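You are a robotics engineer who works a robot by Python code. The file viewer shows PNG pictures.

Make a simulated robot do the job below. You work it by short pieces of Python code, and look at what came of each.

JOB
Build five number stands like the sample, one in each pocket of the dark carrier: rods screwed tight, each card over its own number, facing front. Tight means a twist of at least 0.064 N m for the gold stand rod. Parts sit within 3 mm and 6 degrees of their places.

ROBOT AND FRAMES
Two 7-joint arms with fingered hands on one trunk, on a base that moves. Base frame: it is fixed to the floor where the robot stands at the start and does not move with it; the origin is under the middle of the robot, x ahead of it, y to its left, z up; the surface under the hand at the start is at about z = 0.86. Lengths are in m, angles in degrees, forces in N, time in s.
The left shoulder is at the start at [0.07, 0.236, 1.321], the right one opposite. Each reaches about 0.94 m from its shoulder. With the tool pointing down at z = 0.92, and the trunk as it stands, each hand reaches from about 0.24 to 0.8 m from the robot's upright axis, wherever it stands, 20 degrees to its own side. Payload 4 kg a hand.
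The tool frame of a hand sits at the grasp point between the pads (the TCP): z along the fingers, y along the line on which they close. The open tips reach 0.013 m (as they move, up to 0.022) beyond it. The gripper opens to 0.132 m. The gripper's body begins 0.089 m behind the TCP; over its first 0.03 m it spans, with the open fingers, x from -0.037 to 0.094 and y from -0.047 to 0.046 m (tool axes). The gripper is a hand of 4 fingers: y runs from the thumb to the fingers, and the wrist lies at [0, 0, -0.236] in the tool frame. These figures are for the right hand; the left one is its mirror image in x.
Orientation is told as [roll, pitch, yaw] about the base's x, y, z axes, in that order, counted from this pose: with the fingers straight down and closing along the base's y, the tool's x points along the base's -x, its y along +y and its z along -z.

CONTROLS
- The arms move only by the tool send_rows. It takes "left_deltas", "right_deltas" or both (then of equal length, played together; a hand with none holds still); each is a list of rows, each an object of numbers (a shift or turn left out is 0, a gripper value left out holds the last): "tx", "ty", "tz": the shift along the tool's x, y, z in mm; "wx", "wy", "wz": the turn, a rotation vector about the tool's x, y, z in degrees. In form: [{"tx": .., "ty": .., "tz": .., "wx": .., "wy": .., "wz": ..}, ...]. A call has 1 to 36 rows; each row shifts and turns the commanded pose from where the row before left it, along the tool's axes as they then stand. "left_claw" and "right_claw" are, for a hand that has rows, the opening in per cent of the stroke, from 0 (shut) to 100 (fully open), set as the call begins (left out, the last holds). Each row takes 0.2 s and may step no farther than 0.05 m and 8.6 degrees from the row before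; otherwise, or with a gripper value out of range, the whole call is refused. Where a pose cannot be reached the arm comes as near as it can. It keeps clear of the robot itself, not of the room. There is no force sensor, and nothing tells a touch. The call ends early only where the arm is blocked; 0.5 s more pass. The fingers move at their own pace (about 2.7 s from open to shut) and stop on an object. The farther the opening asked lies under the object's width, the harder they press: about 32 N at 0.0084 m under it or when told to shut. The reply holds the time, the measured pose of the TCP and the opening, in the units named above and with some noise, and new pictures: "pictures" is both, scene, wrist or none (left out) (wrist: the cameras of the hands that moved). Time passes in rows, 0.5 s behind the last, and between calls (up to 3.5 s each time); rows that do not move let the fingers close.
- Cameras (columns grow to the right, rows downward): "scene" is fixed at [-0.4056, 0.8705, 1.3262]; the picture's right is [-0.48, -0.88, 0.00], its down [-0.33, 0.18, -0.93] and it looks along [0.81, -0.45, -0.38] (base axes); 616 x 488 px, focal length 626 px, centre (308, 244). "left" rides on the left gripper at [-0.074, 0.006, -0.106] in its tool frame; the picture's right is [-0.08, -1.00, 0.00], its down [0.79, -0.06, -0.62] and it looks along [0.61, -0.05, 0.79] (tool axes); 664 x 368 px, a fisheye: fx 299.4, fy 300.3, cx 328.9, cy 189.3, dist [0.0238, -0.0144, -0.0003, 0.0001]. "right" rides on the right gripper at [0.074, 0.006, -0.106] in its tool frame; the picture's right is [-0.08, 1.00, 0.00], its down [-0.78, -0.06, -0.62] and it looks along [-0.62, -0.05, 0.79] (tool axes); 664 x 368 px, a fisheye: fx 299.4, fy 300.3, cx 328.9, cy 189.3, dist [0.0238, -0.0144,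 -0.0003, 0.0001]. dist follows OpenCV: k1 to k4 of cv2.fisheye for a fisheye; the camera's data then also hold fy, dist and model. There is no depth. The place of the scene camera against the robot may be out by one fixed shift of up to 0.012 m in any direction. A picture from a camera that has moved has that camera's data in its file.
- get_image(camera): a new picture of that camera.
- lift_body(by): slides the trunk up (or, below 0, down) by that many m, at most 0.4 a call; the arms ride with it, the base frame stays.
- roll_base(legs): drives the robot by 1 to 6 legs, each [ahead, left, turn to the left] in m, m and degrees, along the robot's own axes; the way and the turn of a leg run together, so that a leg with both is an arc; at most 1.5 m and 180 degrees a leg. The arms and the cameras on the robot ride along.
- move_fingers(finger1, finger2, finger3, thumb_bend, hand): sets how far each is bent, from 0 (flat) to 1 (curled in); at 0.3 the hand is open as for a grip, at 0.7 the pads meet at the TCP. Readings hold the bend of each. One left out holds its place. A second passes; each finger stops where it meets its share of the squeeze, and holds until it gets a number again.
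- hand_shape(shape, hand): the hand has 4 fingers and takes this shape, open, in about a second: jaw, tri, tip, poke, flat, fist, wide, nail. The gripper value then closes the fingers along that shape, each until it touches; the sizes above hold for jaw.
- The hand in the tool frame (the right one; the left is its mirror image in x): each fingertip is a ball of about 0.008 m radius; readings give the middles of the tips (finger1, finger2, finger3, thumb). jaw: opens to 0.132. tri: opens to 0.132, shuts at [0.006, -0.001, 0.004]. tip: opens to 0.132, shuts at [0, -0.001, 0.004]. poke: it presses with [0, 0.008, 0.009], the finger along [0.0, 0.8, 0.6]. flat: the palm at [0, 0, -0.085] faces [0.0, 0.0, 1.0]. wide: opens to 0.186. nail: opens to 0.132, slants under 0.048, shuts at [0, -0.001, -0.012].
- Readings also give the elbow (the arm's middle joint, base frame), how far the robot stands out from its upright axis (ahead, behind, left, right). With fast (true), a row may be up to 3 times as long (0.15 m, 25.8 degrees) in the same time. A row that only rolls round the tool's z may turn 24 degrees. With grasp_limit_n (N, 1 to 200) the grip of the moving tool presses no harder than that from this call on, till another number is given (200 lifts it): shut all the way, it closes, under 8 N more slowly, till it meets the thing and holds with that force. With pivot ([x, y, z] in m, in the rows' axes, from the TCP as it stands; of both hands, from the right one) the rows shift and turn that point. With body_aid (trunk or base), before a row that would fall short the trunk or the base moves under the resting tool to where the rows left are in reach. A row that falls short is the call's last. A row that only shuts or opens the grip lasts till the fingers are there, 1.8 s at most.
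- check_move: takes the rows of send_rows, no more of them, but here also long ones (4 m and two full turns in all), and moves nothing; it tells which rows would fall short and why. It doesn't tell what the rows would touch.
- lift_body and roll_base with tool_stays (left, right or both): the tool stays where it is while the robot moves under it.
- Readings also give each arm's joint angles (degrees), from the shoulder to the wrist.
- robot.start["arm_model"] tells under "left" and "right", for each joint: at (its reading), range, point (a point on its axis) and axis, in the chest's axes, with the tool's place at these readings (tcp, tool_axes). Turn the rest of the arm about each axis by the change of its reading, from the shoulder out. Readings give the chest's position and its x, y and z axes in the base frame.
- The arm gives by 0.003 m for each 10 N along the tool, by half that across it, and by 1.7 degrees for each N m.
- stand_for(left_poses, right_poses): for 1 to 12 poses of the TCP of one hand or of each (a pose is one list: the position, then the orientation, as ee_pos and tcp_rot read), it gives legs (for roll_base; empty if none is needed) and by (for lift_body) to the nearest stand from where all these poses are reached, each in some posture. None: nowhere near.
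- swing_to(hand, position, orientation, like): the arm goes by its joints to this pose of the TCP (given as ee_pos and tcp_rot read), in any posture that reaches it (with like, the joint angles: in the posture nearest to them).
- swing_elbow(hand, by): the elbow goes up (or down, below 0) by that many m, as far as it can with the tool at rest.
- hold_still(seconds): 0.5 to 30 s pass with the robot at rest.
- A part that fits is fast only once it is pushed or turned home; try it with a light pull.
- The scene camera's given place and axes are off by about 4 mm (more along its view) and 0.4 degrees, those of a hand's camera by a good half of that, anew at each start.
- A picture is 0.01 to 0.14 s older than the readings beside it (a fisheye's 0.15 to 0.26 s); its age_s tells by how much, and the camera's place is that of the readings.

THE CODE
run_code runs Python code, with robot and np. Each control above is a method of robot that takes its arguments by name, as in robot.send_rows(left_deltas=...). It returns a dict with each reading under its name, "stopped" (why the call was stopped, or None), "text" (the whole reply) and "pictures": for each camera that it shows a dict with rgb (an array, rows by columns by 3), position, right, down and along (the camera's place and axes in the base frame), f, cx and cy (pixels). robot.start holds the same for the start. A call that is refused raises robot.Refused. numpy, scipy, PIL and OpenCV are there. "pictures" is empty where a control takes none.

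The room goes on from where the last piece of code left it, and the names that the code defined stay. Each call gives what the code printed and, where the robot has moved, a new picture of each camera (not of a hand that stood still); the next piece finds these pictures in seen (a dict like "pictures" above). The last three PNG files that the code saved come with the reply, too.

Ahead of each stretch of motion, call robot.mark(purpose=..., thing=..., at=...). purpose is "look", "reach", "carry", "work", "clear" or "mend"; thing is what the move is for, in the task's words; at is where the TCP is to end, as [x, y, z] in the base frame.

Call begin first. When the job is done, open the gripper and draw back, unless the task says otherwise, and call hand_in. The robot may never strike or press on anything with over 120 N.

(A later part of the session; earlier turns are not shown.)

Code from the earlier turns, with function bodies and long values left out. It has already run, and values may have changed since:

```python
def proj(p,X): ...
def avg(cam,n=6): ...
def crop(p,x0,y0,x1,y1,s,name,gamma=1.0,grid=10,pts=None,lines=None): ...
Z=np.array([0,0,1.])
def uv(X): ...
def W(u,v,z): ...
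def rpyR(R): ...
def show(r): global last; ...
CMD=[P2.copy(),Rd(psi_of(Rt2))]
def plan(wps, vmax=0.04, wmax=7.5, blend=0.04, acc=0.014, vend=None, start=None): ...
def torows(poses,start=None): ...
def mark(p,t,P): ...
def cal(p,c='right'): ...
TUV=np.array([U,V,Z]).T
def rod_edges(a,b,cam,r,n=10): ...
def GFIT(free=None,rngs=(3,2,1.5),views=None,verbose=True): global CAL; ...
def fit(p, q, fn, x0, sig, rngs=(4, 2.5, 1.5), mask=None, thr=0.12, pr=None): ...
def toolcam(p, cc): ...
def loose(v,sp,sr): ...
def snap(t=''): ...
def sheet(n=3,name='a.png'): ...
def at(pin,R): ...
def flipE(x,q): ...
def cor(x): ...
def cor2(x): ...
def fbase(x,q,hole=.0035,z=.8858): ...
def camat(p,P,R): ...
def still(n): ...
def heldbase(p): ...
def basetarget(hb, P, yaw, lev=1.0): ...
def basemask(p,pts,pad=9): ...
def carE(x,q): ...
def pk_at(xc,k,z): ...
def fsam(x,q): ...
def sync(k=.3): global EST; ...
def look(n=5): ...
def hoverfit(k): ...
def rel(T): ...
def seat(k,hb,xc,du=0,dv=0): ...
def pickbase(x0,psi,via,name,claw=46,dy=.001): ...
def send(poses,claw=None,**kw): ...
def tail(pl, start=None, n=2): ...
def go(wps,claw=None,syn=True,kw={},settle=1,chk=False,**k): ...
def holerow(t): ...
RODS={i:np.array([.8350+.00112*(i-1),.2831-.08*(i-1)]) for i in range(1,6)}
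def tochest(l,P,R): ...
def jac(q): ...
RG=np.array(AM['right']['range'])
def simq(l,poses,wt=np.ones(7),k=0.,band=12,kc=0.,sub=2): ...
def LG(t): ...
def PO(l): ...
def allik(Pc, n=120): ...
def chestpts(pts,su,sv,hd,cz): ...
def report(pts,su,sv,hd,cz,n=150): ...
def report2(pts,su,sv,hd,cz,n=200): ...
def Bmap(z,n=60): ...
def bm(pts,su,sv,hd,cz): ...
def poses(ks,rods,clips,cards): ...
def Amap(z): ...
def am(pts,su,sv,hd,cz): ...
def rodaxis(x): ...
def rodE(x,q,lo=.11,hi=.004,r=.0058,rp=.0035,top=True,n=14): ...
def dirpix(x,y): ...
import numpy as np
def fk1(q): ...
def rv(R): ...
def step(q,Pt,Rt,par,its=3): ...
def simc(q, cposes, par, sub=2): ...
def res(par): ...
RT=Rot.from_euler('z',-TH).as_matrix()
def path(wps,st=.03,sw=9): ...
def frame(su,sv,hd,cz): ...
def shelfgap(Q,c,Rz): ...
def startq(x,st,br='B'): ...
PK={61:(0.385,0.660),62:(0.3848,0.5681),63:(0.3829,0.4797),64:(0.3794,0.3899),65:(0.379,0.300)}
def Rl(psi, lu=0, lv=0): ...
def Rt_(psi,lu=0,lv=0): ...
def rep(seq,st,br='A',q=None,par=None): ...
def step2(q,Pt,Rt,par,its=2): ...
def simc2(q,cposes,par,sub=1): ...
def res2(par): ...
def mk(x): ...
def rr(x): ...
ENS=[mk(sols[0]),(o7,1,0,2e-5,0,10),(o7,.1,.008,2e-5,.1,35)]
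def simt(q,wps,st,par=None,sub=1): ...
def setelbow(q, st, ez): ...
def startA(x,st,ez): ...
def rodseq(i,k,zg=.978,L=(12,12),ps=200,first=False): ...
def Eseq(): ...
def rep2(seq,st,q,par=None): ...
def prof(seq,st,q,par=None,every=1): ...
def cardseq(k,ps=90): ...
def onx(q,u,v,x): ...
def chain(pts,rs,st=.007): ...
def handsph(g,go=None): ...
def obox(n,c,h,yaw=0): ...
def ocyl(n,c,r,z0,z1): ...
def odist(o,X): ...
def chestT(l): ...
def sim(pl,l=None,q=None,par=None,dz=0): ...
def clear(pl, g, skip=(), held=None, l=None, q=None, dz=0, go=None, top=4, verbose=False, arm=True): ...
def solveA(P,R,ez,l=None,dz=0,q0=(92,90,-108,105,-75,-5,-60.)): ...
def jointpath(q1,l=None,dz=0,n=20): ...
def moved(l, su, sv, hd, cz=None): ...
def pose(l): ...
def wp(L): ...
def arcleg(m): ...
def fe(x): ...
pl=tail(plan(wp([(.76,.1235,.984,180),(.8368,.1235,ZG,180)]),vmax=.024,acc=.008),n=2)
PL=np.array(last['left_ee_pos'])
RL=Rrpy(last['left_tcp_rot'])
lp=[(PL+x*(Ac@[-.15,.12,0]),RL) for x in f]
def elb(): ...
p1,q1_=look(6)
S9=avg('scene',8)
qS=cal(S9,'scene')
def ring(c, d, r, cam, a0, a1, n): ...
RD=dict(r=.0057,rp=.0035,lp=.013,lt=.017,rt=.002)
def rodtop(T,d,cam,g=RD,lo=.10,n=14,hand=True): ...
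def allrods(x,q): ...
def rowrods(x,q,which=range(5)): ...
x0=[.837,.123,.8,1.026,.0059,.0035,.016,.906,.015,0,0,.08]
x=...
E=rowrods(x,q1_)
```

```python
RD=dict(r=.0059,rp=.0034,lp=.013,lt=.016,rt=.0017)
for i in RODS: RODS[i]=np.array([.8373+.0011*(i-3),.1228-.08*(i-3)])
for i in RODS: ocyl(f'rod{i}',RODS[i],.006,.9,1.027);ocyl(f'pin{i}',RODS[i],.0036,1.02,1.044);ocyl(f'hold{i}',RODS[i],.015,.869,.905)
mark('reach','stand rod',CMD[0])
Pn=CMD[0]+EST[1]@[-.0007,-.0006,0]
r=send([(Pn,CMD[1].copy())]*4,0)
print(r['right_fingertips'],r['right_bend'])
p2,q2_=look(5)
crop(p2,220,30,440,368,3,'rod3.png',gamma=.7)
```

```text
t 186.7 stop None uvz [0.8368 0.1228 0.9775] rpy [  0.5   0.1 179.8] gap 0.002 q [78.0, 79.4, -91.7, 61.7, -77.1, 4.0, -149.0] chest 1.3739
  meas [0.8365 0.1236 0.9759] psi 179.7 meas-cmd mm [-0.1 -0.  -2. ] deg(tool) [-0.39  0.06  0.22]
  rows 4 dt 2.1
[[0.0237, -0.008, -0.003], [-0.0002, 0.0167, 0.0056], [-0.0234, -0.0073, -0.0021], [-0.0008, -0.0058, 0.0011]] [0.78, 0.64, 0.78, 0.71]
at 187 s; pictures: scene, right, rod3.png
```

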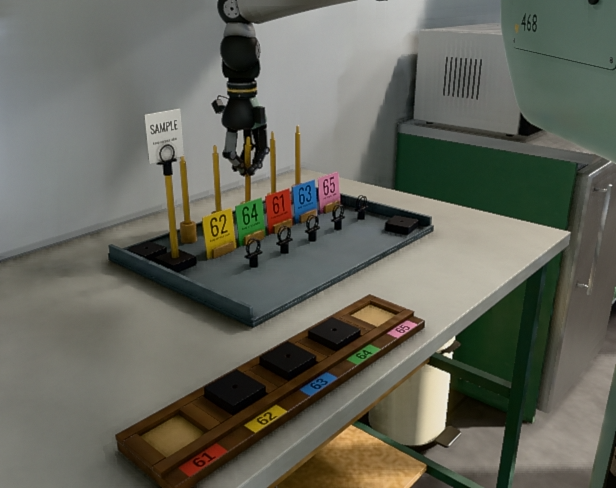

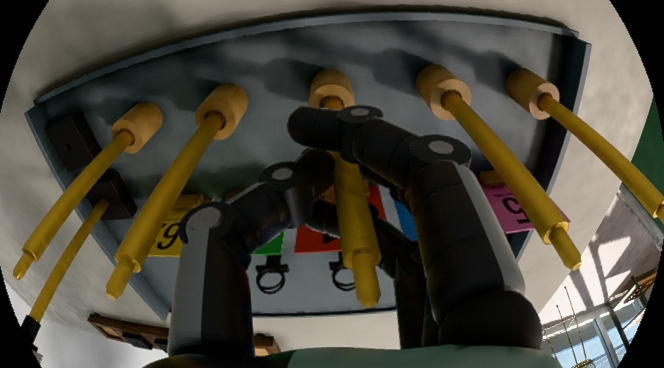

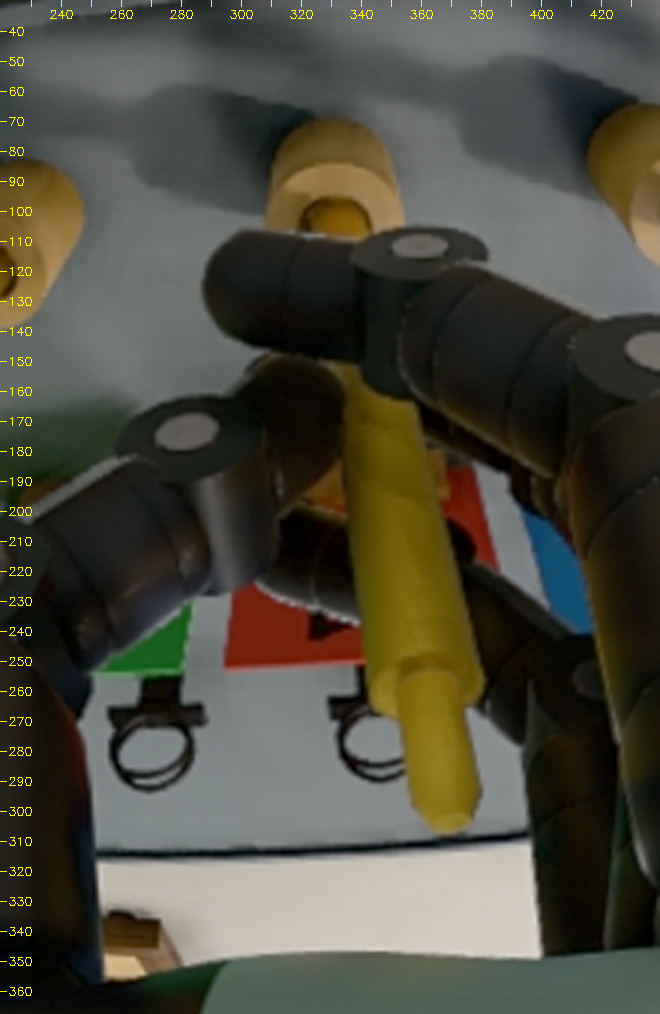

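```python
def mf(f1=None,f2=None,f3=None,th=None):
    a={k:float(v) for k,v in dict(finger1=f1,finger2=f2,finger3=f3,thumb_bend=th).items() if v is not None}
    t0=last['clock'];r=robot.move_fingers(hand='right',**a);show(r);print('  tips',np.round(1000*np.array(r['right_fingertips']),1).tolist(),r['right_bend'],r['right_shape'],'dt',round(r['clock']-t0,1));return r
def toolrod(x,q,lo=.09,end=False):
    # rod in the tool frame: x,y at the pinch (z=.0045), z of the shoulder, slopes dx/dz, dy/dz (mrad)
    d=-np.array([x[3]/1000,x[4]/1000,1.]);T=np.array([x[0],x[1],.0045])+d*(.0045-x[2]);d/=np.linalg.norm(d)
    return rodtop(T,d,np.array(q['position']),RD,lo=lo,n=20)
xh,sd=fit(p2,toolcam(p2,CAL['right']),toolrod,[0,.0065,-.049,0,-65],[.003,.003,.003,20,40],rngs=(5,3,2,1.5),pr='tilted rod')
mark('mend','centre the pinch on the stand rod',CMD[0])
r=mf(.6,.668,.6,.668)
p3,q3_=look(5);crop(p3,220,30,440,368,3,'rod3.png',gamma=.7)
xh,sd=fit(p3,toolcam(p3,CAL['right']),toolrod,[0,0,-.049,0,0],[.003,.003,.003,20,40],rngs=(8,4,2,1.5),pr='rod')
```

```text
tilted rod [  0.0003   0.0056  -0.0505  -7.609  -69.687 ] sd [ 0.0007  0.0001  0.0003 13.4327  2.4711] [(31, 0.12)]
t 187.9 stop None uvz [0.8374 0.1233 0.9772] rpy [  0.2   0.1 179.8] gap 0.0314 q [78.0, 79.5, -91.7, 61.7, -77.1, 4.2, -149.2] chest 1.374
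  tips [[23.0, 24.1, 4.4], [0.2, 14.3, 4.4], [-22.6, 23.6, 5.4], [0.5, -15.9, 2.8]] [0.6, 0.66, 0.6, 0.65] fingers dt 1.2
rod [ 0.0003 -0.0001 -0.0493 -9.8515 -1.752 ] sd [0.0004 0.0001 0.0002 8.5794 1.0728] [(45, 0.2)]
at 188 s; pictures: scene, right, rod3.png
```

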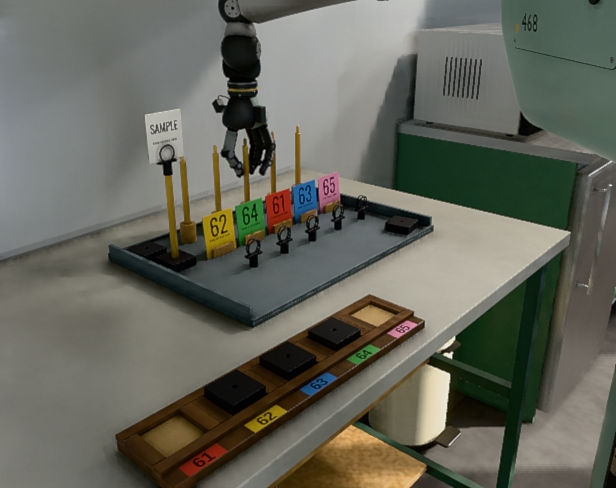

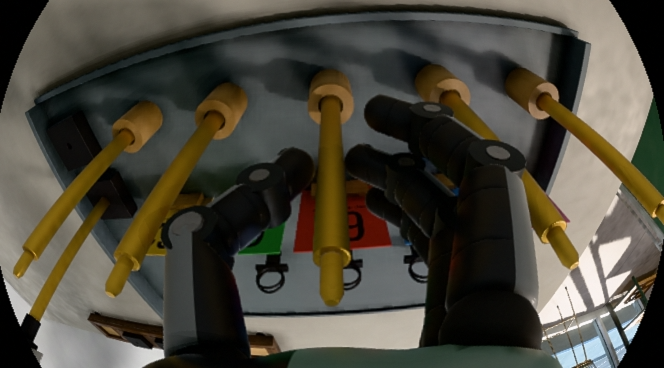

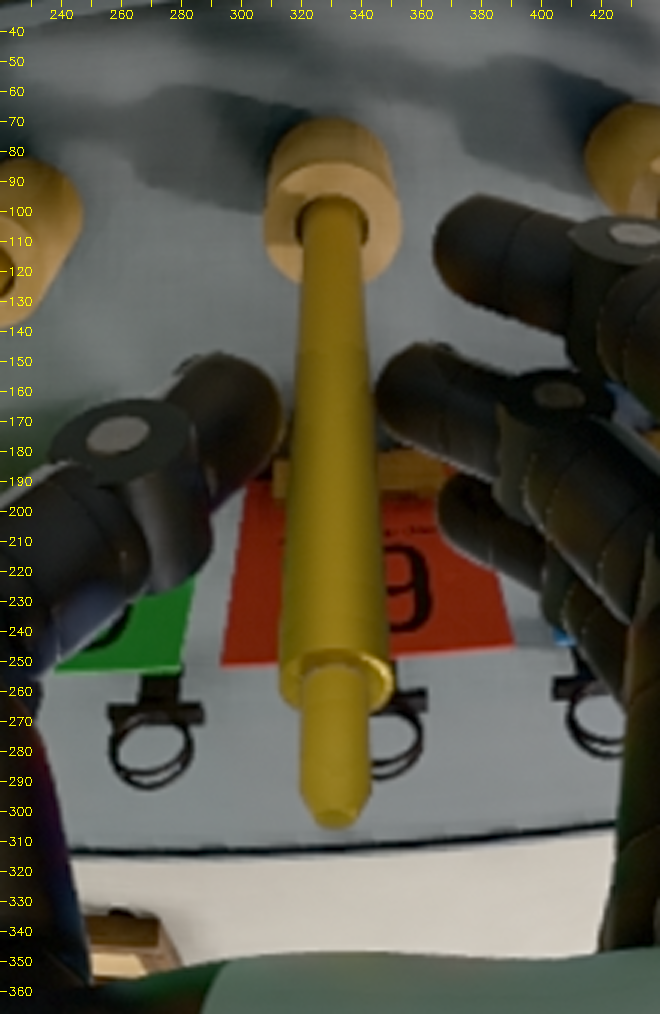

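```python
mark('reach','stand rod',CMD[0])
r=mf(None,.80,None,.74)
p4,q4_=look(5);crop(p4,220,30,440,368,3,'rod3.png',gamma=.7)
xh,sd=fit(p4,toolcam(p4,CAL['right']),toolrod,[0,0,-.049,0,0],[.003,.003,.003,20,40],rngs=(8,4,2,1.5),pr='rod')
```

```text
t 188.9 stop None uvz [0.8373 0.1237 0.9771] rpy [  0.3   0.  179.8] gap 0.024 q [78.0, 79.4, -91.7, 61.6, -77.1, 4.1, -149.2] chest 1.374
  tips [[23.0, 24.1, 4.4], [0.4, 16.4, 4.8], [-22.6, 23.6, 5.4], [-0.1, -7.7, 3.5]] [0.6, 0.65, 0.6, 0.7] fingers dt 1.0
rod [ -0.0017  -0.0029  -0.0517 -56.8166 -36.7484] sd [ 0.001   0.0001  0.0005 22.6437  1.9298] [(30, 0.26)]
at 189 s; pictures: scene, right, rod3.png
```

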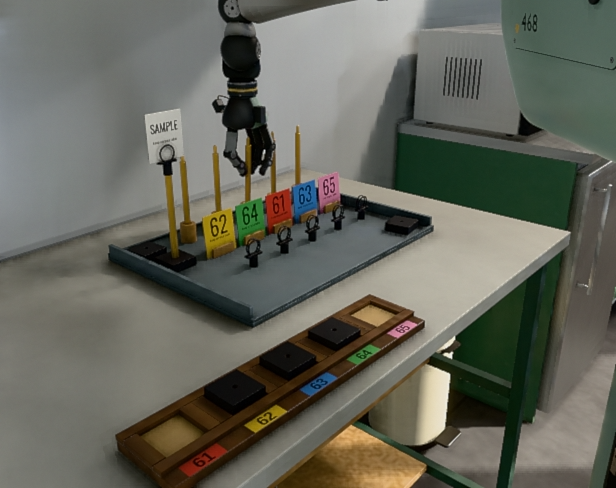

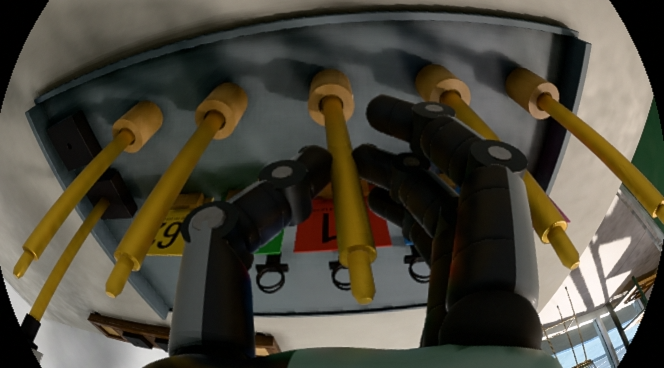

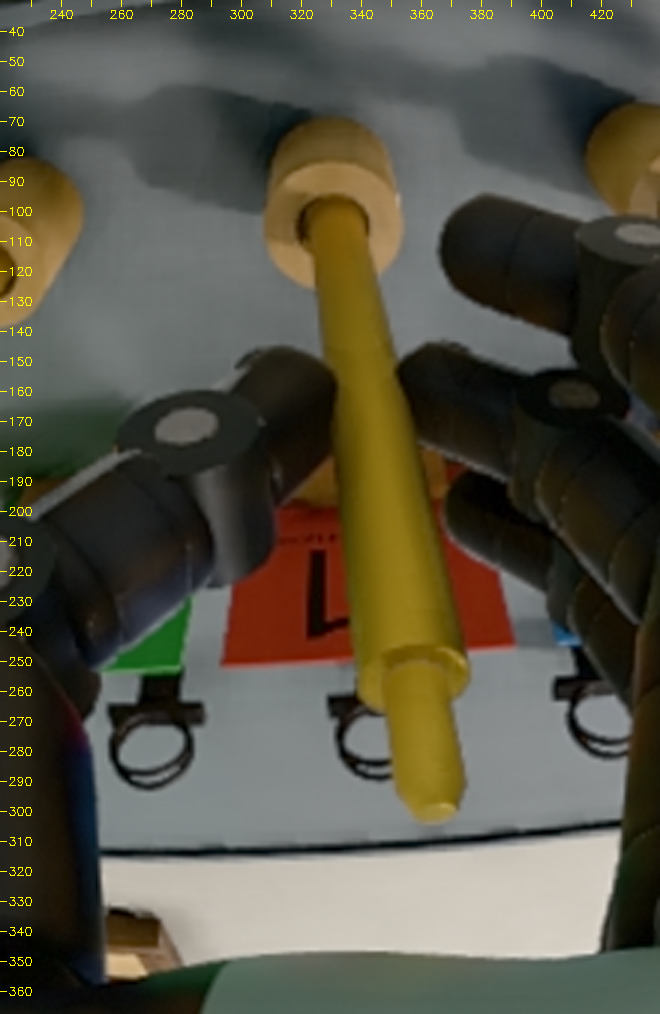

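```python
def rodinhand(p,x0=None,pr='rod',**k):
    qt=toolcam(p,CAL['right']);best=None
    if x0 is None:
        # find the rod's columns at two rows first
        im=p.get('frgb',p['rgb']).astype(float);ye=(im[...,0]+im[...,1])/2-im[...,2]>.45*im[...,0]+12;ye&=im[...,1]>.62*im[...,0];ye&=im[...,0]>im[...,1]
        ys=[]
        for row in(135,165,215,235):
            c=np.where(ye[row,285:385])[0];X=onx(qt,285+np.median(c),row,0);ys.append(X[1:])
        ys=np.array(ys);b,a=np.polyfit(ys[:,1]-.0045,ys[:,0],1);x0=[0,a,k.get('zs',-.049),0,1000*b]
    return fit(p,qt,lambda x,q:toolrod(x,q,k.get('lo',.11)),x0,[.002,.003,.004,20,40],rngs=(5,3,2,1.5),pr=pr)[0]
xh=rodinhand(p4)
r=mf(None,None,None,.705)
p5,q5_=look(5);crop(p5,220,30,440,368,3,'rod3.png',gamma=.7);xh=rodinhand(p5)
```

```text
rod [  0.0002   0.005   -0.0488  -1.7024 -60.2356] sd [0.0004 0.     0.0003 6.7733 0.9517] [(41, 0.1)]
t 190.2 stop None uvz [0.8374 0.1239 0.977 ] rpy [  0.1   0.  179.8] gap 0.0303 q [78.0, 79.5, -91.6, 61.7, -77.0, 4.2, -149.2] chest 1.374
  tips [[23.0, 24.1, 4.4], [-0.3, 8.5, 2.1], [-22.6, 23.6, 5.4], [-0.1, -15.2, 4.7]] [0.6, 0.71, 0.6, 0.69] fingers dt 1.3
rod [ 0.0005 -0.0027 -0.051  -9.1988 41.9511] sd [0.0004 0.0001 0.0003 7.5287 1.4693] [(42, 0.14)]
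at 190 s; pictures: scene, right, rod3.png
```

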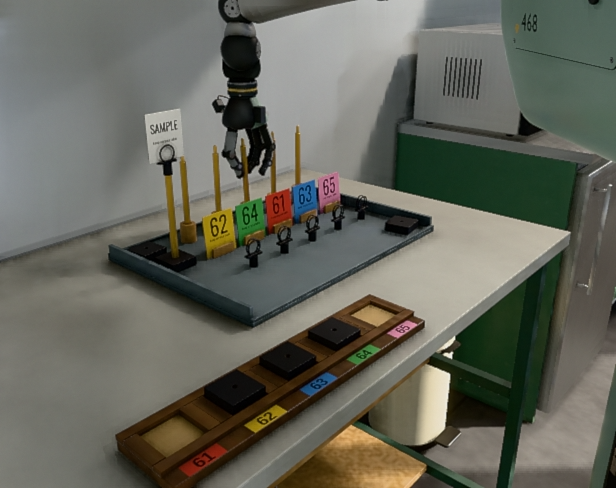

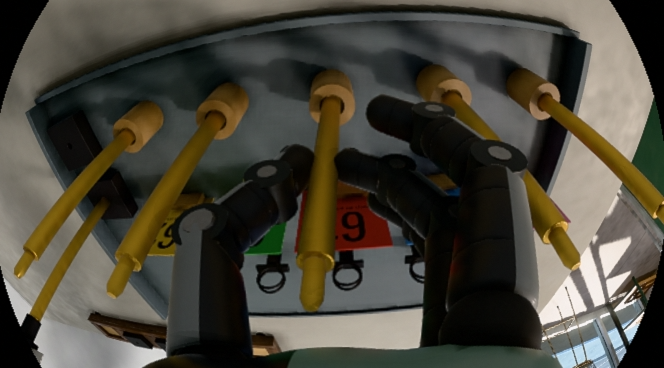

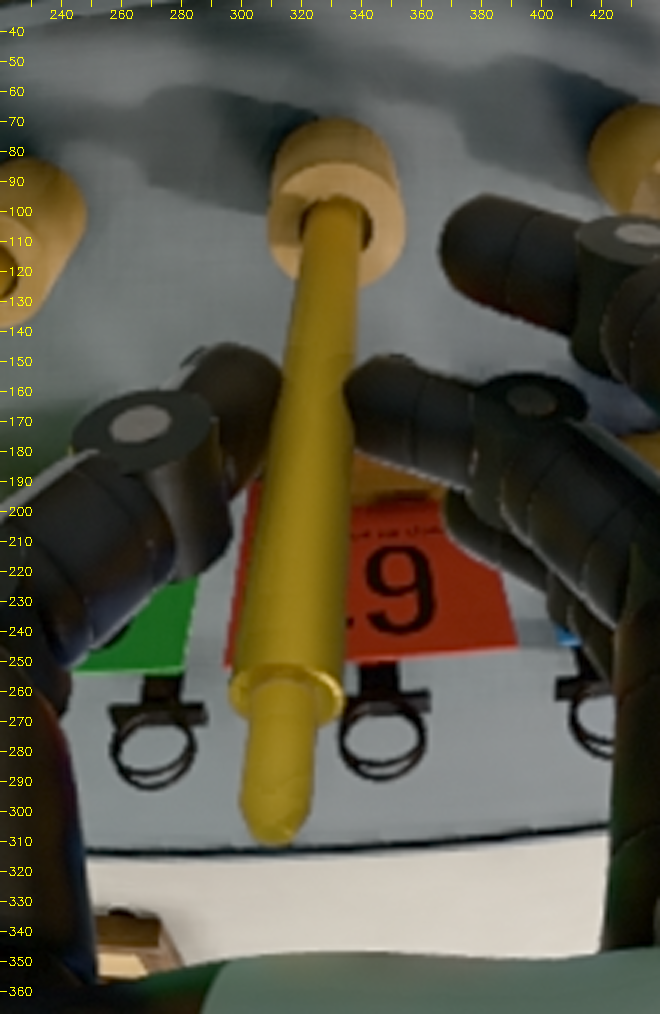

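```python
r=mf(None,None,None,.722)
p6,q6_=look(5);crop(p6,220,30,440,368,3,'rod3.png',gamma=.7);xh=rodinhand(p6)
```

```text
t 191.2 stop None uvz [0.8374 0.1229 0.9768] rpy [  0.4  -0.1 179.7] gap 0.0256 q [78.0, 79.4, -91.7, 61.6, -77.2, 4.1, -149.2] chest 1.374
  tips [[23.0, 24.1, 4.4], [0.1, 14.5, 2.8], [-22.6, 23.6, 5.4], [-0.5, -9.5, 3.2]] [0.6, 0.67, 0.6, 0.69] fingers dt 1.0
rod [  0.001    0.0028  -0.051  -17.6623 -49.5497] sd [0.0004 0.     0.0003 8.3683 0.8159] [(39, 0.13)]
at 191 s; pictures: scene, right, rod3.png
```

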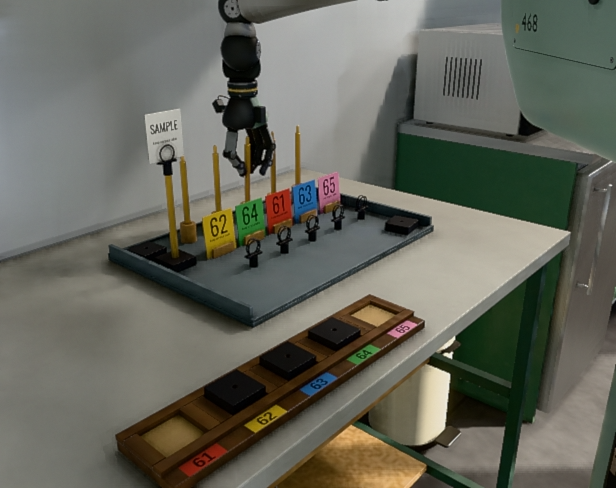

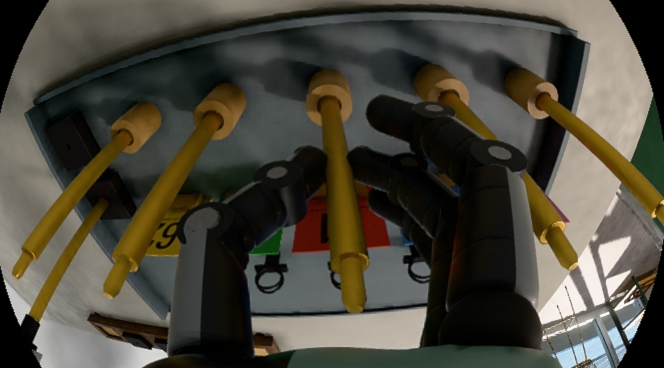

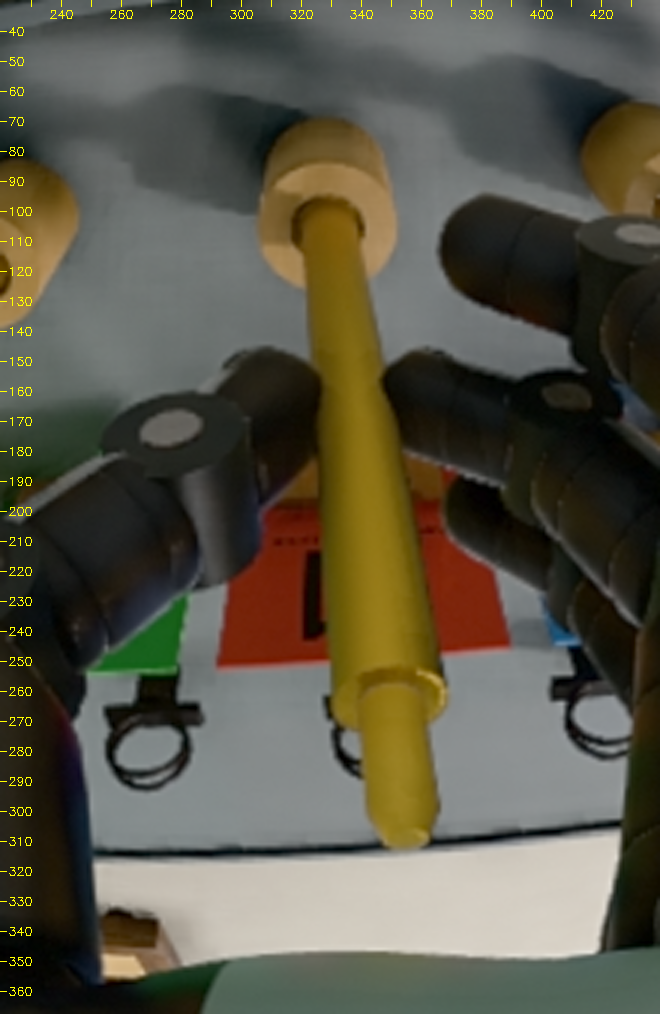

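```python
r=mf(None,.645,None,.645)
p7,q7_=look(4);xh=rodinhand(p7)
r=mf(None,.80,None,.705)
p7,q7_=look(5);crop(p7,220,30,440,368,3,'rod3.png',gamma=.7);xh=rodinhand(p7)
```

```text
t 192.4 stop None uvz [0.8375 0.1235 0.9771] rpy [  0.1   0.  179.8] gap 0.0349 q [78.0, 79.4, -91.7, 61.6, -77.1, 4.2, -149.2] chest 1.374
  tips [[23.0, 24.1, 4.4], [0.3, 18.2, 5.0], [-22.6, 23.6, 5.4], [0.0, -20.3, 2.7]] [0.6, 0.64, 0.6, 0.63] fingers dt 1.2
rod [ -0.       0.0002  -0.0487  -4.772  -12.3008] sd [0.0003 0.     0.0003 7.2117 0.7903] [(57, 0.16)]
t 194.3 stop None uvz [0.8371 0.1233 0.9767] rpy [  0.2   0.  179.8] gap 0.024 q [78.0, 79.6, -91.7, 61.9, -77.1, 4.1, -149.1] chest 1.3739
  tips [[23.0, 24.1, 4.4], [0.2, 16.4, 5.0], [-22.6, 23.6, 5.4], [0.4, -7.2, 3.7]] [0.6, 0.65, 0.6, 0.7] fingers dt 1.9
rod [  0.0008   0.0049  -0.0497  -1.2822 -63.678 ] sd [0.0004 0.     0.0002 6.9885 0.9743] [(41, 0.1)]
at 194 s; pictures: scene, rod3.png
```

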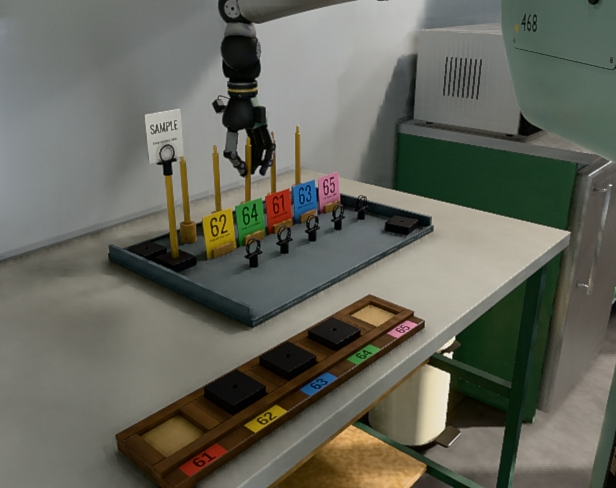

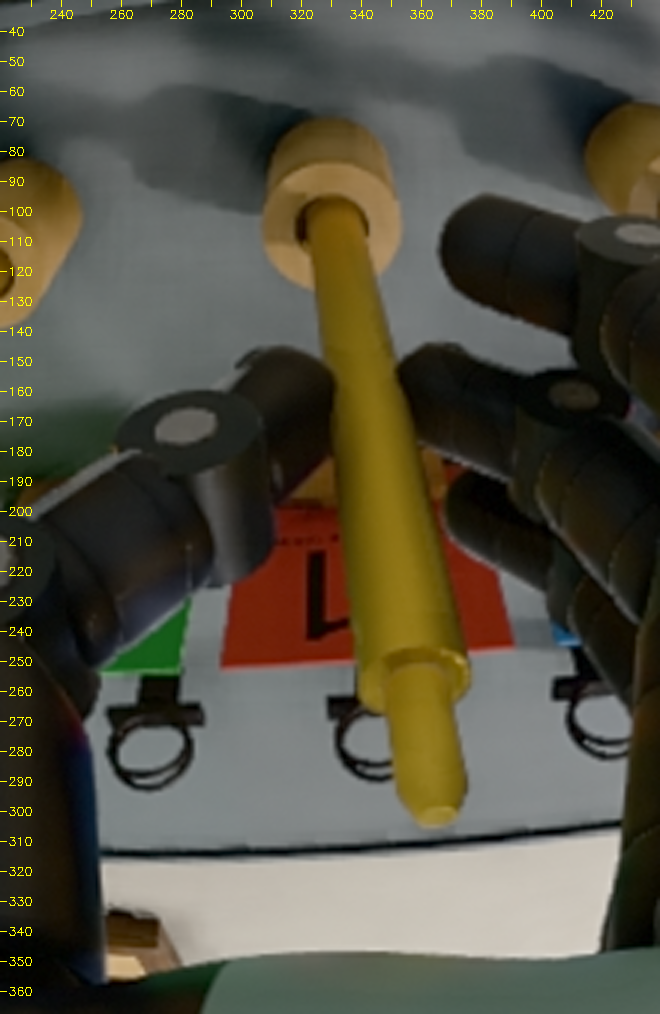

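```python
r=mf(None,.645,None,.645)
r=mf(None,.80,None,.68)
p7,q7_=look(5);crop(p7,220,30,440,368,3,'rod3.png',gamma=.7);xh=rodinhand(p7)
```

```text
t 195.4 stop None uvz [0.8368 0.1216 0.9791] rpy [  0.1   0.  179.8] gap 0.0348 q [78.1, 79.5, -91.6, 61.7, -77.3, 4.1, -149.2] chest 1.374
  tips [[23.0, 24.1, 4.4], [0.4, 18.3, 5.1], [-22.6, 23.6, 5.4], [-0.1, -20.4, 2.8]] [0.6, 0.64, 0.6, 0.63] fingers dt 1.1
t 197.1 stop None uvz [0.8367 0.1216 0.9791] rpy [  0.1   0.1 179.8] gap 0.0267 q [78.0, 79.6, -91.6, 61.7, -77.2, 4.2, -149.3] chest 1.374
  tips [[23.0, 24.1, 4.4], [0.4, 12.9, 3.4], [-22.6, 23.6, 5.4], [-0.5, -10.9, 3.9]] [0.6, 0.68, 0.6, 0.7] fingers dt 1.7
rod [  0.0002   0.0013  -0.0481  -5.0343 -11.5368] sd [0.0004 0.     0.0003 7.514  0.7769] [(44, 0.18)]
at 197 s; pictures: scene, rod3.png
```

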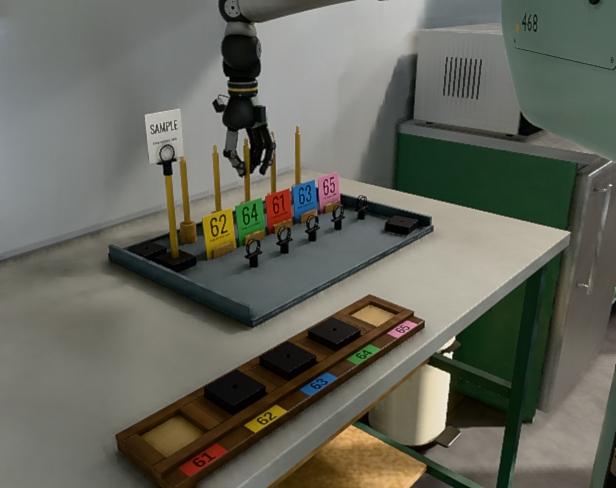

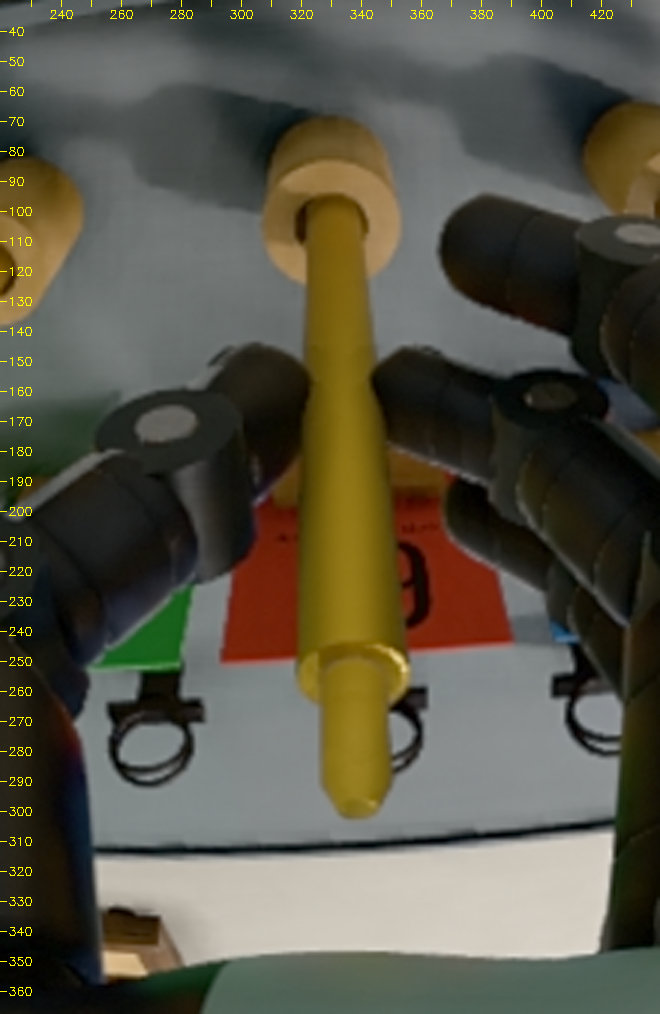

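```python
def heldrod(zs=-.048,L=.162): return np.array(chain([(0,0,zs-.014),(0,0,zs),(0,0,zs+L-.004)],[.004,.006,.006]))
sync();P0=uv(CMD[0]);print(P0,uv(EST[0]))
def rodpath(P0,k,ps0,ps1,L=(12,12),zh=1.02):
    u,v,z=P0;pu,pv=PK[k];a,b=L
    return wp([(u,v,z+.052,ps0,0,0),(u-.05,v+.02,z+.09,ps0+8,a,b),(u-.135,v+.07,z+.088,ps0+22,a,b),(0.55,(v+.07+pv)/2+.02,zh+.012,(ps0+ps1)/2+12,2,b/2),(pu,pv,zh,ps1,0,0)])
def slowstart(P,R,dz=(.003,.009,.018,.03)): return [(P+[0,0,d],R) for d in dz]
for ps1 in(200,240,262):
    a=slowstart(*CMD);pl=a+tail(plan(rodpath(P0,63,180,ps1),vmax=.03,acc=.012,blend=.02,start=a[-1]),n=2)
    print(ps1,len(pl));Q=clear([tuple(CMD)]+pl,.012,go=.031,skip=('rod3','pin3','hold3','trayfloor','table'),held=heldrod(),top=5,verbose=ps1==262)
```

```text
[0.8371 0.1234 0.9778] [0.837  0.1226 0.9787]
200 30
  model0: err 0 margin 3 (j5) elbow z 1.349..1.427 end [0.588 0.307 1.427] [ 102   30 -112  130  -71   -2  -54] dq 13
  model1: err 0 margin 3 (j5) elbow z 1.342..1.399 end [0.593 0.301 1.398] [  96   31 -106  129  -77   -4  -55] dq 13
  gaps: card64 5 (HELD at [0.72  0.183 1.066]); shelf 9 (arm at [0.383 0.48  1.02 ]); base63 10 (HELD at [0.383 0.48  1.02 ]); rod2 11 (thumb at [0.837 0.123 0.978]); pin2 13 (thumb at [0.837 0.123 0.978])
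240 30
  model0: err 0 margin 3 (j5) elbow z 1.349..1.429 end [0.587 0.307 1.429] [ 102   29 -113  130  -70   -2  -94] dq 13
  model1: err 0 margin 3 (j5) elbow z 1.342..1.399 end [0.593 0.301 1.399] [  96   31 -106  129  -77   -4  -95] dq 13
  gaps: card64 5 (HELD at [0.72  0.183 1.066]); shelf 7 (arm at [0.383 0.48  1.02 ]); base63 10 (HELD at [0.383 0.48  1.02 ]); rod2 11 (thumb at [0.837 0.123 0.978]); pin2 13 (thumb at [0.837 0.123 0.978])
262 30
  model0: err 0 margin 3 (j5) elbow z 1.349..1.433 end [0.586 0.308 1.433] [ 103   29 -114  130  -70   -2 -116] dq 13
      [0.837 0.123 0.978] [  78   79  -92   62  -77    4 -149] [0.581 0.017 1.352]
      [0.837 0.123 0.981] [  79   79  -92   62  -77    4 -149] [0.581 0.017 1.354]
      [0.837 0.123 0.987] [  81   80  -94   62  -78    4 -149] [0.58  0.016 1.356]
      [0.837 0.123 0.996] [  84   80  -96   63  -79    4 -149] [0.58  0.015 1.361]
      [0.837 0.123 1.008] [  90   80 -101   63  -80    5 -148] [0.58  0.013 1.367]
      [0.837 0.123 1.014] [  93   80 -104   64  -81    5 -148] [0.579 0.012 1.371]
      [0.835 0.124 1.029] [ 104   81 -114   66  -81    6 -148] [0.577 0.008 1.381]
      [0.818 0.131 1.044] [ 108   90 -111   79  -81    1 -146] [ 0.548 -0.037  1.371]
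      [0.799 0.139 1.059] [ 109   99 -107   91  -79   -2 -146] [ 0.515 -0.074  1.357]
      [0.776 0.15  1.067] [ 108  104 -104  100  -77   -3 -146] [ 0.492 -0.094  1.349]
      [0.751 0.164 1.067] [ 102  105 -100  107  -76   -4 -145] [ 0.485 -0.1    1.355]
      [0.726 0.179 1.066] [  97  106  -96  113  -75   -5 -144] [ 0.48  -0.105  1.361]
      [0.702 0.195 1.065] [  93  106  -94  119  -73   -6 -143] [ 0.479 -0.105  1.368]
      [0.681 0.216 1.061] [  88  104  -90  122  -73   -6 -141] [ 0.49  -0.097  1.374]
      [0.661 0.237 1.057] [  84  101  -87  125  -73   -6 -139] [ 0.504 -0.085  1.378]
      [0.642 0.258 1.052] [  80   97  -84  127  -74   -7 -137] [ 0.52  -0.07   1.379]
      [0.622 0.279 1.048] [  76   93  -80  129  -76   -7 -136] [ 0.536 -0.052  1.375]
      [0.602 0.301 1.044] [  74   89  -78  130  -78   -8 -134] [ 0.553 -0.03   1.368]
      [0.582 0.322 1.039] [  77   83  -82  131  -81   -8 -132] [ 0.57  -0.004  1.362]
      [0.563 0.343 1.035] [  88   78  -94  132  -80   -8 -130] [0.586 0.025 1.367]
      [0.541 0.363 1.031] [  95   72 -102  133  -79   -8 -127] [0.599 0.057 1.378]
      [0.518 0.38  1.03 ] [  99   66 -108  134  -77   -7 -125] [0.608 0.09  1.389]
      [0.494 0.398 1.028] [ 101   60 -111  135  -75   -7 -122] [0.614 0.127 1.4  ]
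      [0.471 0.415 1.026] [ 102   54 -112  135  -74   -6 -120] [0.617 0.166 1.409]
      [0.447 0.432 1.025] [ 103   47 -113  134  -73   -5 -118] [0.614 0.206 1.417]
      [0.424 0.45  1.023] [ 103   40 -114  133  -71   -4 -117] [0.607 0.245 1.424]
      [0.401 0.466 1.021] [ 103   34 -114  131  -70   -3 -116] [0.597 0.28  1.429]
      [0.388 0.476 1.02 ] [ 103   30 -114  130  -70   -2 -116] [0.589 0.301 1.432]
      [0.384 0.479 1.02 ] [ 103   29 -114  130  -70   -2 -116] [0.587 0.306 1.432]
      [0.383 0.48  1.02 ] [ 103   29 -114  130  -70   -2 -116] [0.586 0.308 1.433]
      [0.383 0.48  1.02 ] [ 103   29 -114  130  -70   -2 -116] [0.586 0.308 1.433]
  model1: err 0 margin 3 (j5) elbow z 1.342..1.400 end [0.593 0.301 1.4  ] [  96   31 -106  129  -77   -4 -117] dq 13
  gaps: shelf 3 (arm at [0.383 0.48  1.02 ]); card64 5 (HELD at [0.72  0.183 1.066]); base63 10 (HELD at [0.383 0.48  1.02 ]); rod2 11 (thumb at [0.837 0.123 0.978]); pin2 13 (thumb at [0.837 0.123 0.978])
at 197 s; pictures: none, as the robot has not moved
```

```python
SH=(0.57,1.489)
def score(pl,l=None,q=None,ens=None):
    gs=[];mg=[];er=[];ez=[]
    for par in (ens or ENS):
        Q,err,PT=sim(pl,l,q,par);E=PT[:,3]
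        gs.append((np.hypot(np.maximum(SH[0]-E[:,0],0),np.maximum(SH[1]-E[:,2],0))-.053).min());mg.append(np.minimum(Q-RG[:,0],RG[:,1]-Q)[:,:6].min());er.append(err.max());ez.append(E[-1,2])
    return np.array(gs),np.array(mg),np.array(er),np.array(ez)
def rp2(P0,k,ps0,ps1,x,zh=1.02):
    u,v,z=P0;pu,pv=PK[k];a,b,um,vm,zm,a2,b2,a3,b3,fp=x
    return wp([(u,v,z+.052,ps0,0,0),(u-.05,v+.015,z+.092,ps0+fp*.2*(ps1-ps0),a,b),(u-.135,v+.07,z+.09,ps0+fp*.5*(ps1-ps0),a,b),(um,vm,zm,ps0+fp*(ps1-ps0),a2,b2),(pu+.05,pv-.015,zh,ps0+(.5+.5*fp)*(ps1-ps0),a3,b3),(pu,pv,zh,ps1,0,0)])
def mkpl(x,k=63,ps1=262):
    a=slowstart(*CMD);return a+tail(plan(rp2(P0,k,180,ps1,x),vmax=.032,acc=.012,blend=.02,start=a[-1]),n=2)
for x in [(12,12,.58,.36,1.02,4,12,0,6,.7),(8,12,.58,.38,1.02,4,14,0,10,.7),(8,12,.58,.38,1.0,4,14,0,10,.7),(8,12,.6,.40,1.0,0,10,0,5,.7),(8,12,.6,.40,1.0,0,10,0,5,1),(8,12,.6,.40,1.0,0,10,0,5,.4),(12,16,.58,.38,1.0,8,16,0,12,.7),(12,16,.58,.38,1.0,8,16,-5,12,.7),(12,16,.58,.38,1.0,8,16,5,12,.7)]:
    pl=mkpl(x);g,mg,er,ez=score(pl);print(x,len(pl),np.round(1000*g),np.round(mg),np.round(1000*er),np.round(ez,3))
```

```text
(12, 12, 0.58, 0.36, 1.02, 4, 12, 0, 6, 0.7) 30 [11. 12. 11.] [3. 3. 2.] [0. 0. 0.] [1.425 1.424 1.425]
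(8, 12, 0.58, 0.38, 1.02, 4, 14, 0, 10, 0.7) 30 [14.  4. 16.] [3. 2. 2.] [0. 0. 0.] [1.422 1.432 1.42 ]
(8, 12, 0.58, 0.38, 1.0, 4, 14, 0, 10, 0.7) 30 [14.  1. 15.] [3. 2. 2.] [0. 0. 0.] [1.422 1.435 1.421]
(8, 12, 0.6, 0.4, 1.0, 0, 10, 0, 5, 0.7) 30 [9. 7. 9.] [3. 2. 2.] [0. 0. 0.] [1.427 1.429 1.427]
(8, 12, 0.6, 0.4, 1.0, 0, 10, 0, 5, 1) 31 [15.  2. 15.] [2. 2. 2.] [0. 0. 0.] [1.421 1.434 1.421]
(8, 12, 0.6, 0.4, 1.0, 0, 10, 0, 5, 0.4) 32 [-1.  6. -1.] [3. 2. 2.] [0. 0. 0.] [1.437 1.43  1.437]
(12, 16, 0.58, 0.38, 1.0, 8, 16, 0, 12, 0.7) 31 [13. -2. 16.] [3. 3. 2.] [0. 0. 0.] [1.423 1.438 1.42 ]
(12, 16, 0.58, 0.38, 1.0, 8, 16, -5, 12, 0.7) 31 [17. -4. 21.] [3. 3. 2.] [0. 0. 0.] [1.419 1.44  1.415]
(12, 16, 0.58, 0.38, 1.0, 8, 16, 5, 12, 0.7) 31 [ 9.  1. 10.] [3. 3. 2.] [0. 0. 0.] [1.427 1.435 1.426]
at 197 s; pictures: none, as the robot has not moved
```

```python
def virt(q,P,R,l=None):
    m=dict(l or last);m['right_joint angles']=list(q);m['right_ee_pos']=P;m['right_tcp_rot']=rpyR(R);return m
def swingplan(P,R,l=None,q5=-78.,q7=None):
    l=l or last;lo,hi=1.2,1.6;q0=np.array([95,45,-105,120,-75,-3,-60 if q7 is None else q7])
    ez=(P-0.236*R[:,2])[2]+.14
    for i in range(4):
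        q=solveA(P,R,ez,l,q0=q0);ez+=np.clip((q5-q[4])*.005,-.04,.04);q0=q
    o,E=jointpath(q,l,n=24);return q,o,E
u,v,z=P0
a=slowstart(*CMD);pl=a+plan(wp([(u,v,z+.052,180,0,0),(u-.06,v+.025,z+.095,188,9,12)]),vmax=.025,acc=.012,blend=.015,start=a[-1])
Q=clear([tuple(CMD)]+pl,.012,go=.031,skip=('rod3','pin3','hold3','trayfloor','table'),held=heldrod(),top=4);print(len(pl))
m=virt(Q[-1],*pl[-1])
PH=(W(*PK[63],1.021),Rl(292))
qA,o,E=swingplan(*PH,m,q7=-140);print(np.round(qA,1),np.round(E[::3],3).tolist());print([np.round(RT@P,3).tolist() for P,R in o[::3]])
clear(o,.012,go=.031,skip=('trayfloor','table'),held=heldrod(),arm=False)
```

```text
model0: err 0 margin 2 (j5) elbow z 1.352..1.380 end [ 0.502 -0.087  1.357] [ 105  102 -100   96  -79    0 -145] dq 21
  model1: err 0 margin 2 (j5) elbow z 1.346..1.381 end [ 0.502 -0.085  1.346] [ 115  102 -108   96  -82   -2 -146] dq 9
  gaps: rod2 11 (thumb at [0.837 0.123 0.978]); pin2 13 (thumb at [0.837 0.123 0.978]); rod4 19 (f2 at [0.837 0.123 0.978]); pin4 21 (f2 at [0.837 0.123 0.978]); shelf 55 (arm at [0.836 0.124 1.025])
11
[  95.4   31.4 -104.7  129.3  -78.    -3.8 -147.2] [[0.502, -0.087, 1.357], [0.538, -0.05, 1.37], [0.568, -0.007, 1.381], [0.592, 0.04, 1.39], [0.608, 0.09, 1.396], [0.616, 0.143, 1.399], [0.617, 0.196, 1.4], [0.609, 0.249, 1.399], [0.594, 0.3, 1.395]]
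[[0.777, 0.148, 1.073], [0.763, 0.226, 1.077], [0.734, 0.298, 1.076], [0.692, 0.361, 1.071], [0.639, 0.412, 1.063], [0.579, 0.45, 1.053], [0.514, 0.474, 1.042], [0.447, 0.484, 1.031], [0.383, 0.48, 1.021]]
  gaps: s_card 2 (f1 at [0.707 0.341 1.073]); base63 11 (HELD at [0.383 0.48  1.021]); card62 13 (HELD at [0.734 0.298 1.076]); s_bar 14 (f1 at [0.703 0.346 1.073]); shelf 140 (wrist at [0.745 0.275 1.077])
at 197 s; pictures: none, as the robot has not moved
```

```python
a=slowstart(*CMD);pl=a+plan(wp([(u,v,z+.052,180,0,0),(u-.055,v+.015,z+.097,190,9,12),(u-.165,v+.06,z+.093,215,9,12)]),vmax=.028,acc=.012,blend=.015,start=a[-1])
Q=clear([tuple(CMD)]+pl,.012,go=.031,skip=('rod3','pin3','hold3','trayfloor','table'),held=heldrod(),top=5);print(len(pl))
m=virt(Q[-1],*pl[-1])
PH=(W(*PK[63],1.021),Rl(302))
qA,o,E=swingplan(*PH,m,q7=-140);print(np.round(qA,1),np.round(E[::3,2],3).tolist());print([np.round(RT@P,3).tolist() for P,R in o[::3]])
clear(o,.012,go=.031,skip=('trayfloor','table'),held=heldrod(),arm=False)
print(robot.check_move(right_deltas=torows(pl))['text'])
```

```text
model0: err 0 margin 2 (j5) elbow z 1.352..1.381 end [ 0.463 -0.117  1.38 ] [  86  109  -87  123  -74   -2 -154] dq 29
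  model1: err 0 margin 2 (j5) elbow z 1.342..1.384 end [ 0.464 -0.115  1.342] [ 107  110 -101  122  -82   -4 -155] dq 12
  gaps: card64 11 (HELD at [0.726 0.161 1.073]); rod2 11 (thumb at [0.837 0.123 0.978]); pin2 13 (thumb at [0.837 0.123 0.978]); rod4 19 (f2 at [0.837 0.123 0.978]); pin4 21 (f2 at [0.837 0.123 0.978]); shelf 52 (arm at [0.834 0.124 1.03 ])
14
[  95.4   31.4 -104.7  129.3  -78.    -3.8 -157.2] [1.38, 1.374, 1.371, 1.371, 1.372, 1.376, 1.381, 1.388, 1.395]
[[0.672, 0.183, 1.071], [0.653, 0.25, 1.06], [0.625, 0.309, 1.052], [0.591, 0.36, 1.046], [0.551, 0.402, 1.041], [0.509, 0.435, 1.036], [0.465, 0.458, 1.031], [0.423, 0.473, 1.026], [0.383, 0.48, 1.021]]
  gaps: base63 11 (HELD at [0.383 0.48  1.021]); carrier 23 (HELD at [0.383 0.48  1.021]); clip1 23 (HELD at [0.642 0.277 1.057]); traywallL 28 (HELD at [0.546 0.406 1.04 ]); shelf 149 (wrist at [0.672 0.183 1.071])
every row is in reach
right fingertips at the last pose, as now bent (base frame): [[0.604, 0.404, 1.07], [0.582, 0.392, 1.066], [0.578, 0.368, 1.059], [0.562, 0.405, 1.068]]
at 197 s; pictures: scene
```

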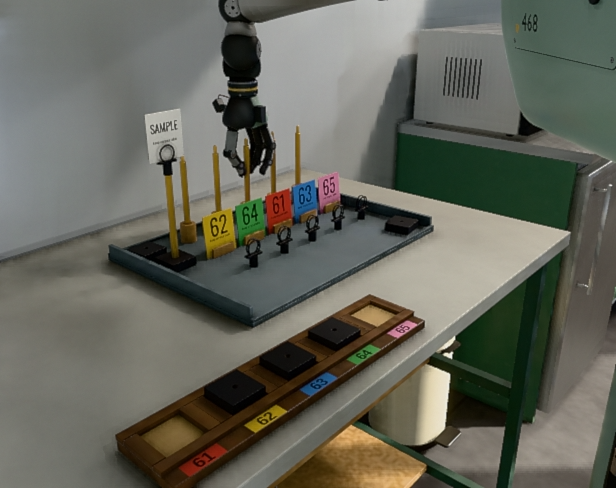

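```python
dz=.016
s0=(CMD[0]+[0,0,dz],CMD[1].copy())
a=slowstart(*s0,dz=(.005,.015));pl=a+plan(wp([(u,v,z+.048,180,0,0),(u-.05,v+.012,z+.097,188,10,13),(u-.165,v+.06,z+.093,215,9,12)]),vmax=.028,acc=.012,blend=.008,start=a[-1])
m=dict(last);m['chest position']=np.array(last['chest position'])+[0,0,dz];m['right_ee_pos']=np.array(last['right_ee_pos'])+[0,0,dz]
Q=clear([s0]+pl,.012,go=.031,skip=('rod3','pin3','hold3','trayfloor','table'),held=heldrod(),top=5,l=m)
g,mg,er,ez=score(pl,m);print(g,mg,er);assert g.min()>.03 and er.max()<.002
mark('carry','stand rod',W(*PK[63],1.0))
r=show(robot.lift_body(by=dz));CMD[0]=CMD[0]+[0,0,dz]
r=send(pl);print('elbow',elb())
p8,q8_=look(4);xh=rodinhand(p8);crop(p8,220,30,440,368,3,'rod3.png',gamma=.7)
```

```text
model0: err 0 margin 4 (j5) elbow z 1.368..1.410 end [ 0.465 -0.115  1.41 ] [  78  109  -85  123  -68   -2 -154] dq 13
  model1: err 0 margin 5 (j5) elbow z 1.368..1.386 end [ 0.463 -0.117  1.382] [  93  109  -95  122  -74   -4 -155] dq 13
  gaps: card64 11 (HELD at [0.725 0.161 1.073]); rod2 13 (thumb at [0.837 0.123 0.994]); pin2 13 (thumb at [0.837 0.123 0.994]); rod4 21 (f2 at [0.837 0.123 0.994]); pin4 21 (f2 at [0.837 0.123 0.994]); shelf 50 (arm at [0.832 0.125 1.03 ])
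[0.0511 0.0498 0.0527] [4.2128 4.5508 3.8097] [0. 0. 0.]
t 197.9 stop None uvz [0.8368 0.121  0.9935] rpy [  0.1   0.  179.8] gap 0.0267 q [80.7, 79.7, -94.9, 62.0, -76.7, 4.8, -148.9] chest 1.3878
t 201.2 stop None uvz [0.6722 0.1787 1.0695] rpy [  -4.7   14.3 -145.5] gap 0.0266 q [85.5, 109.8, -90.2, 122.1, -70.5, -2.7, -155.5] chest 1.3912
  meas [0.671  0.1802 1.0711] psi -144.46 meas-cmd mm [-1.1 -3.1  0.3] deg(tool) [0.05 0.02 0.06]
  rows 12 dt 3.3
elbow [ 0.4607 -0.1158  1.3994]
rod [  0.0004   0.0016  -0.0507 -10.3319 -14.5828] sd [ 0.0004  0.      0.0005 10.1877  0.851 ] [(32, 0.12)]
at 201 s; pictures: scene, right, left, rod3.png
```

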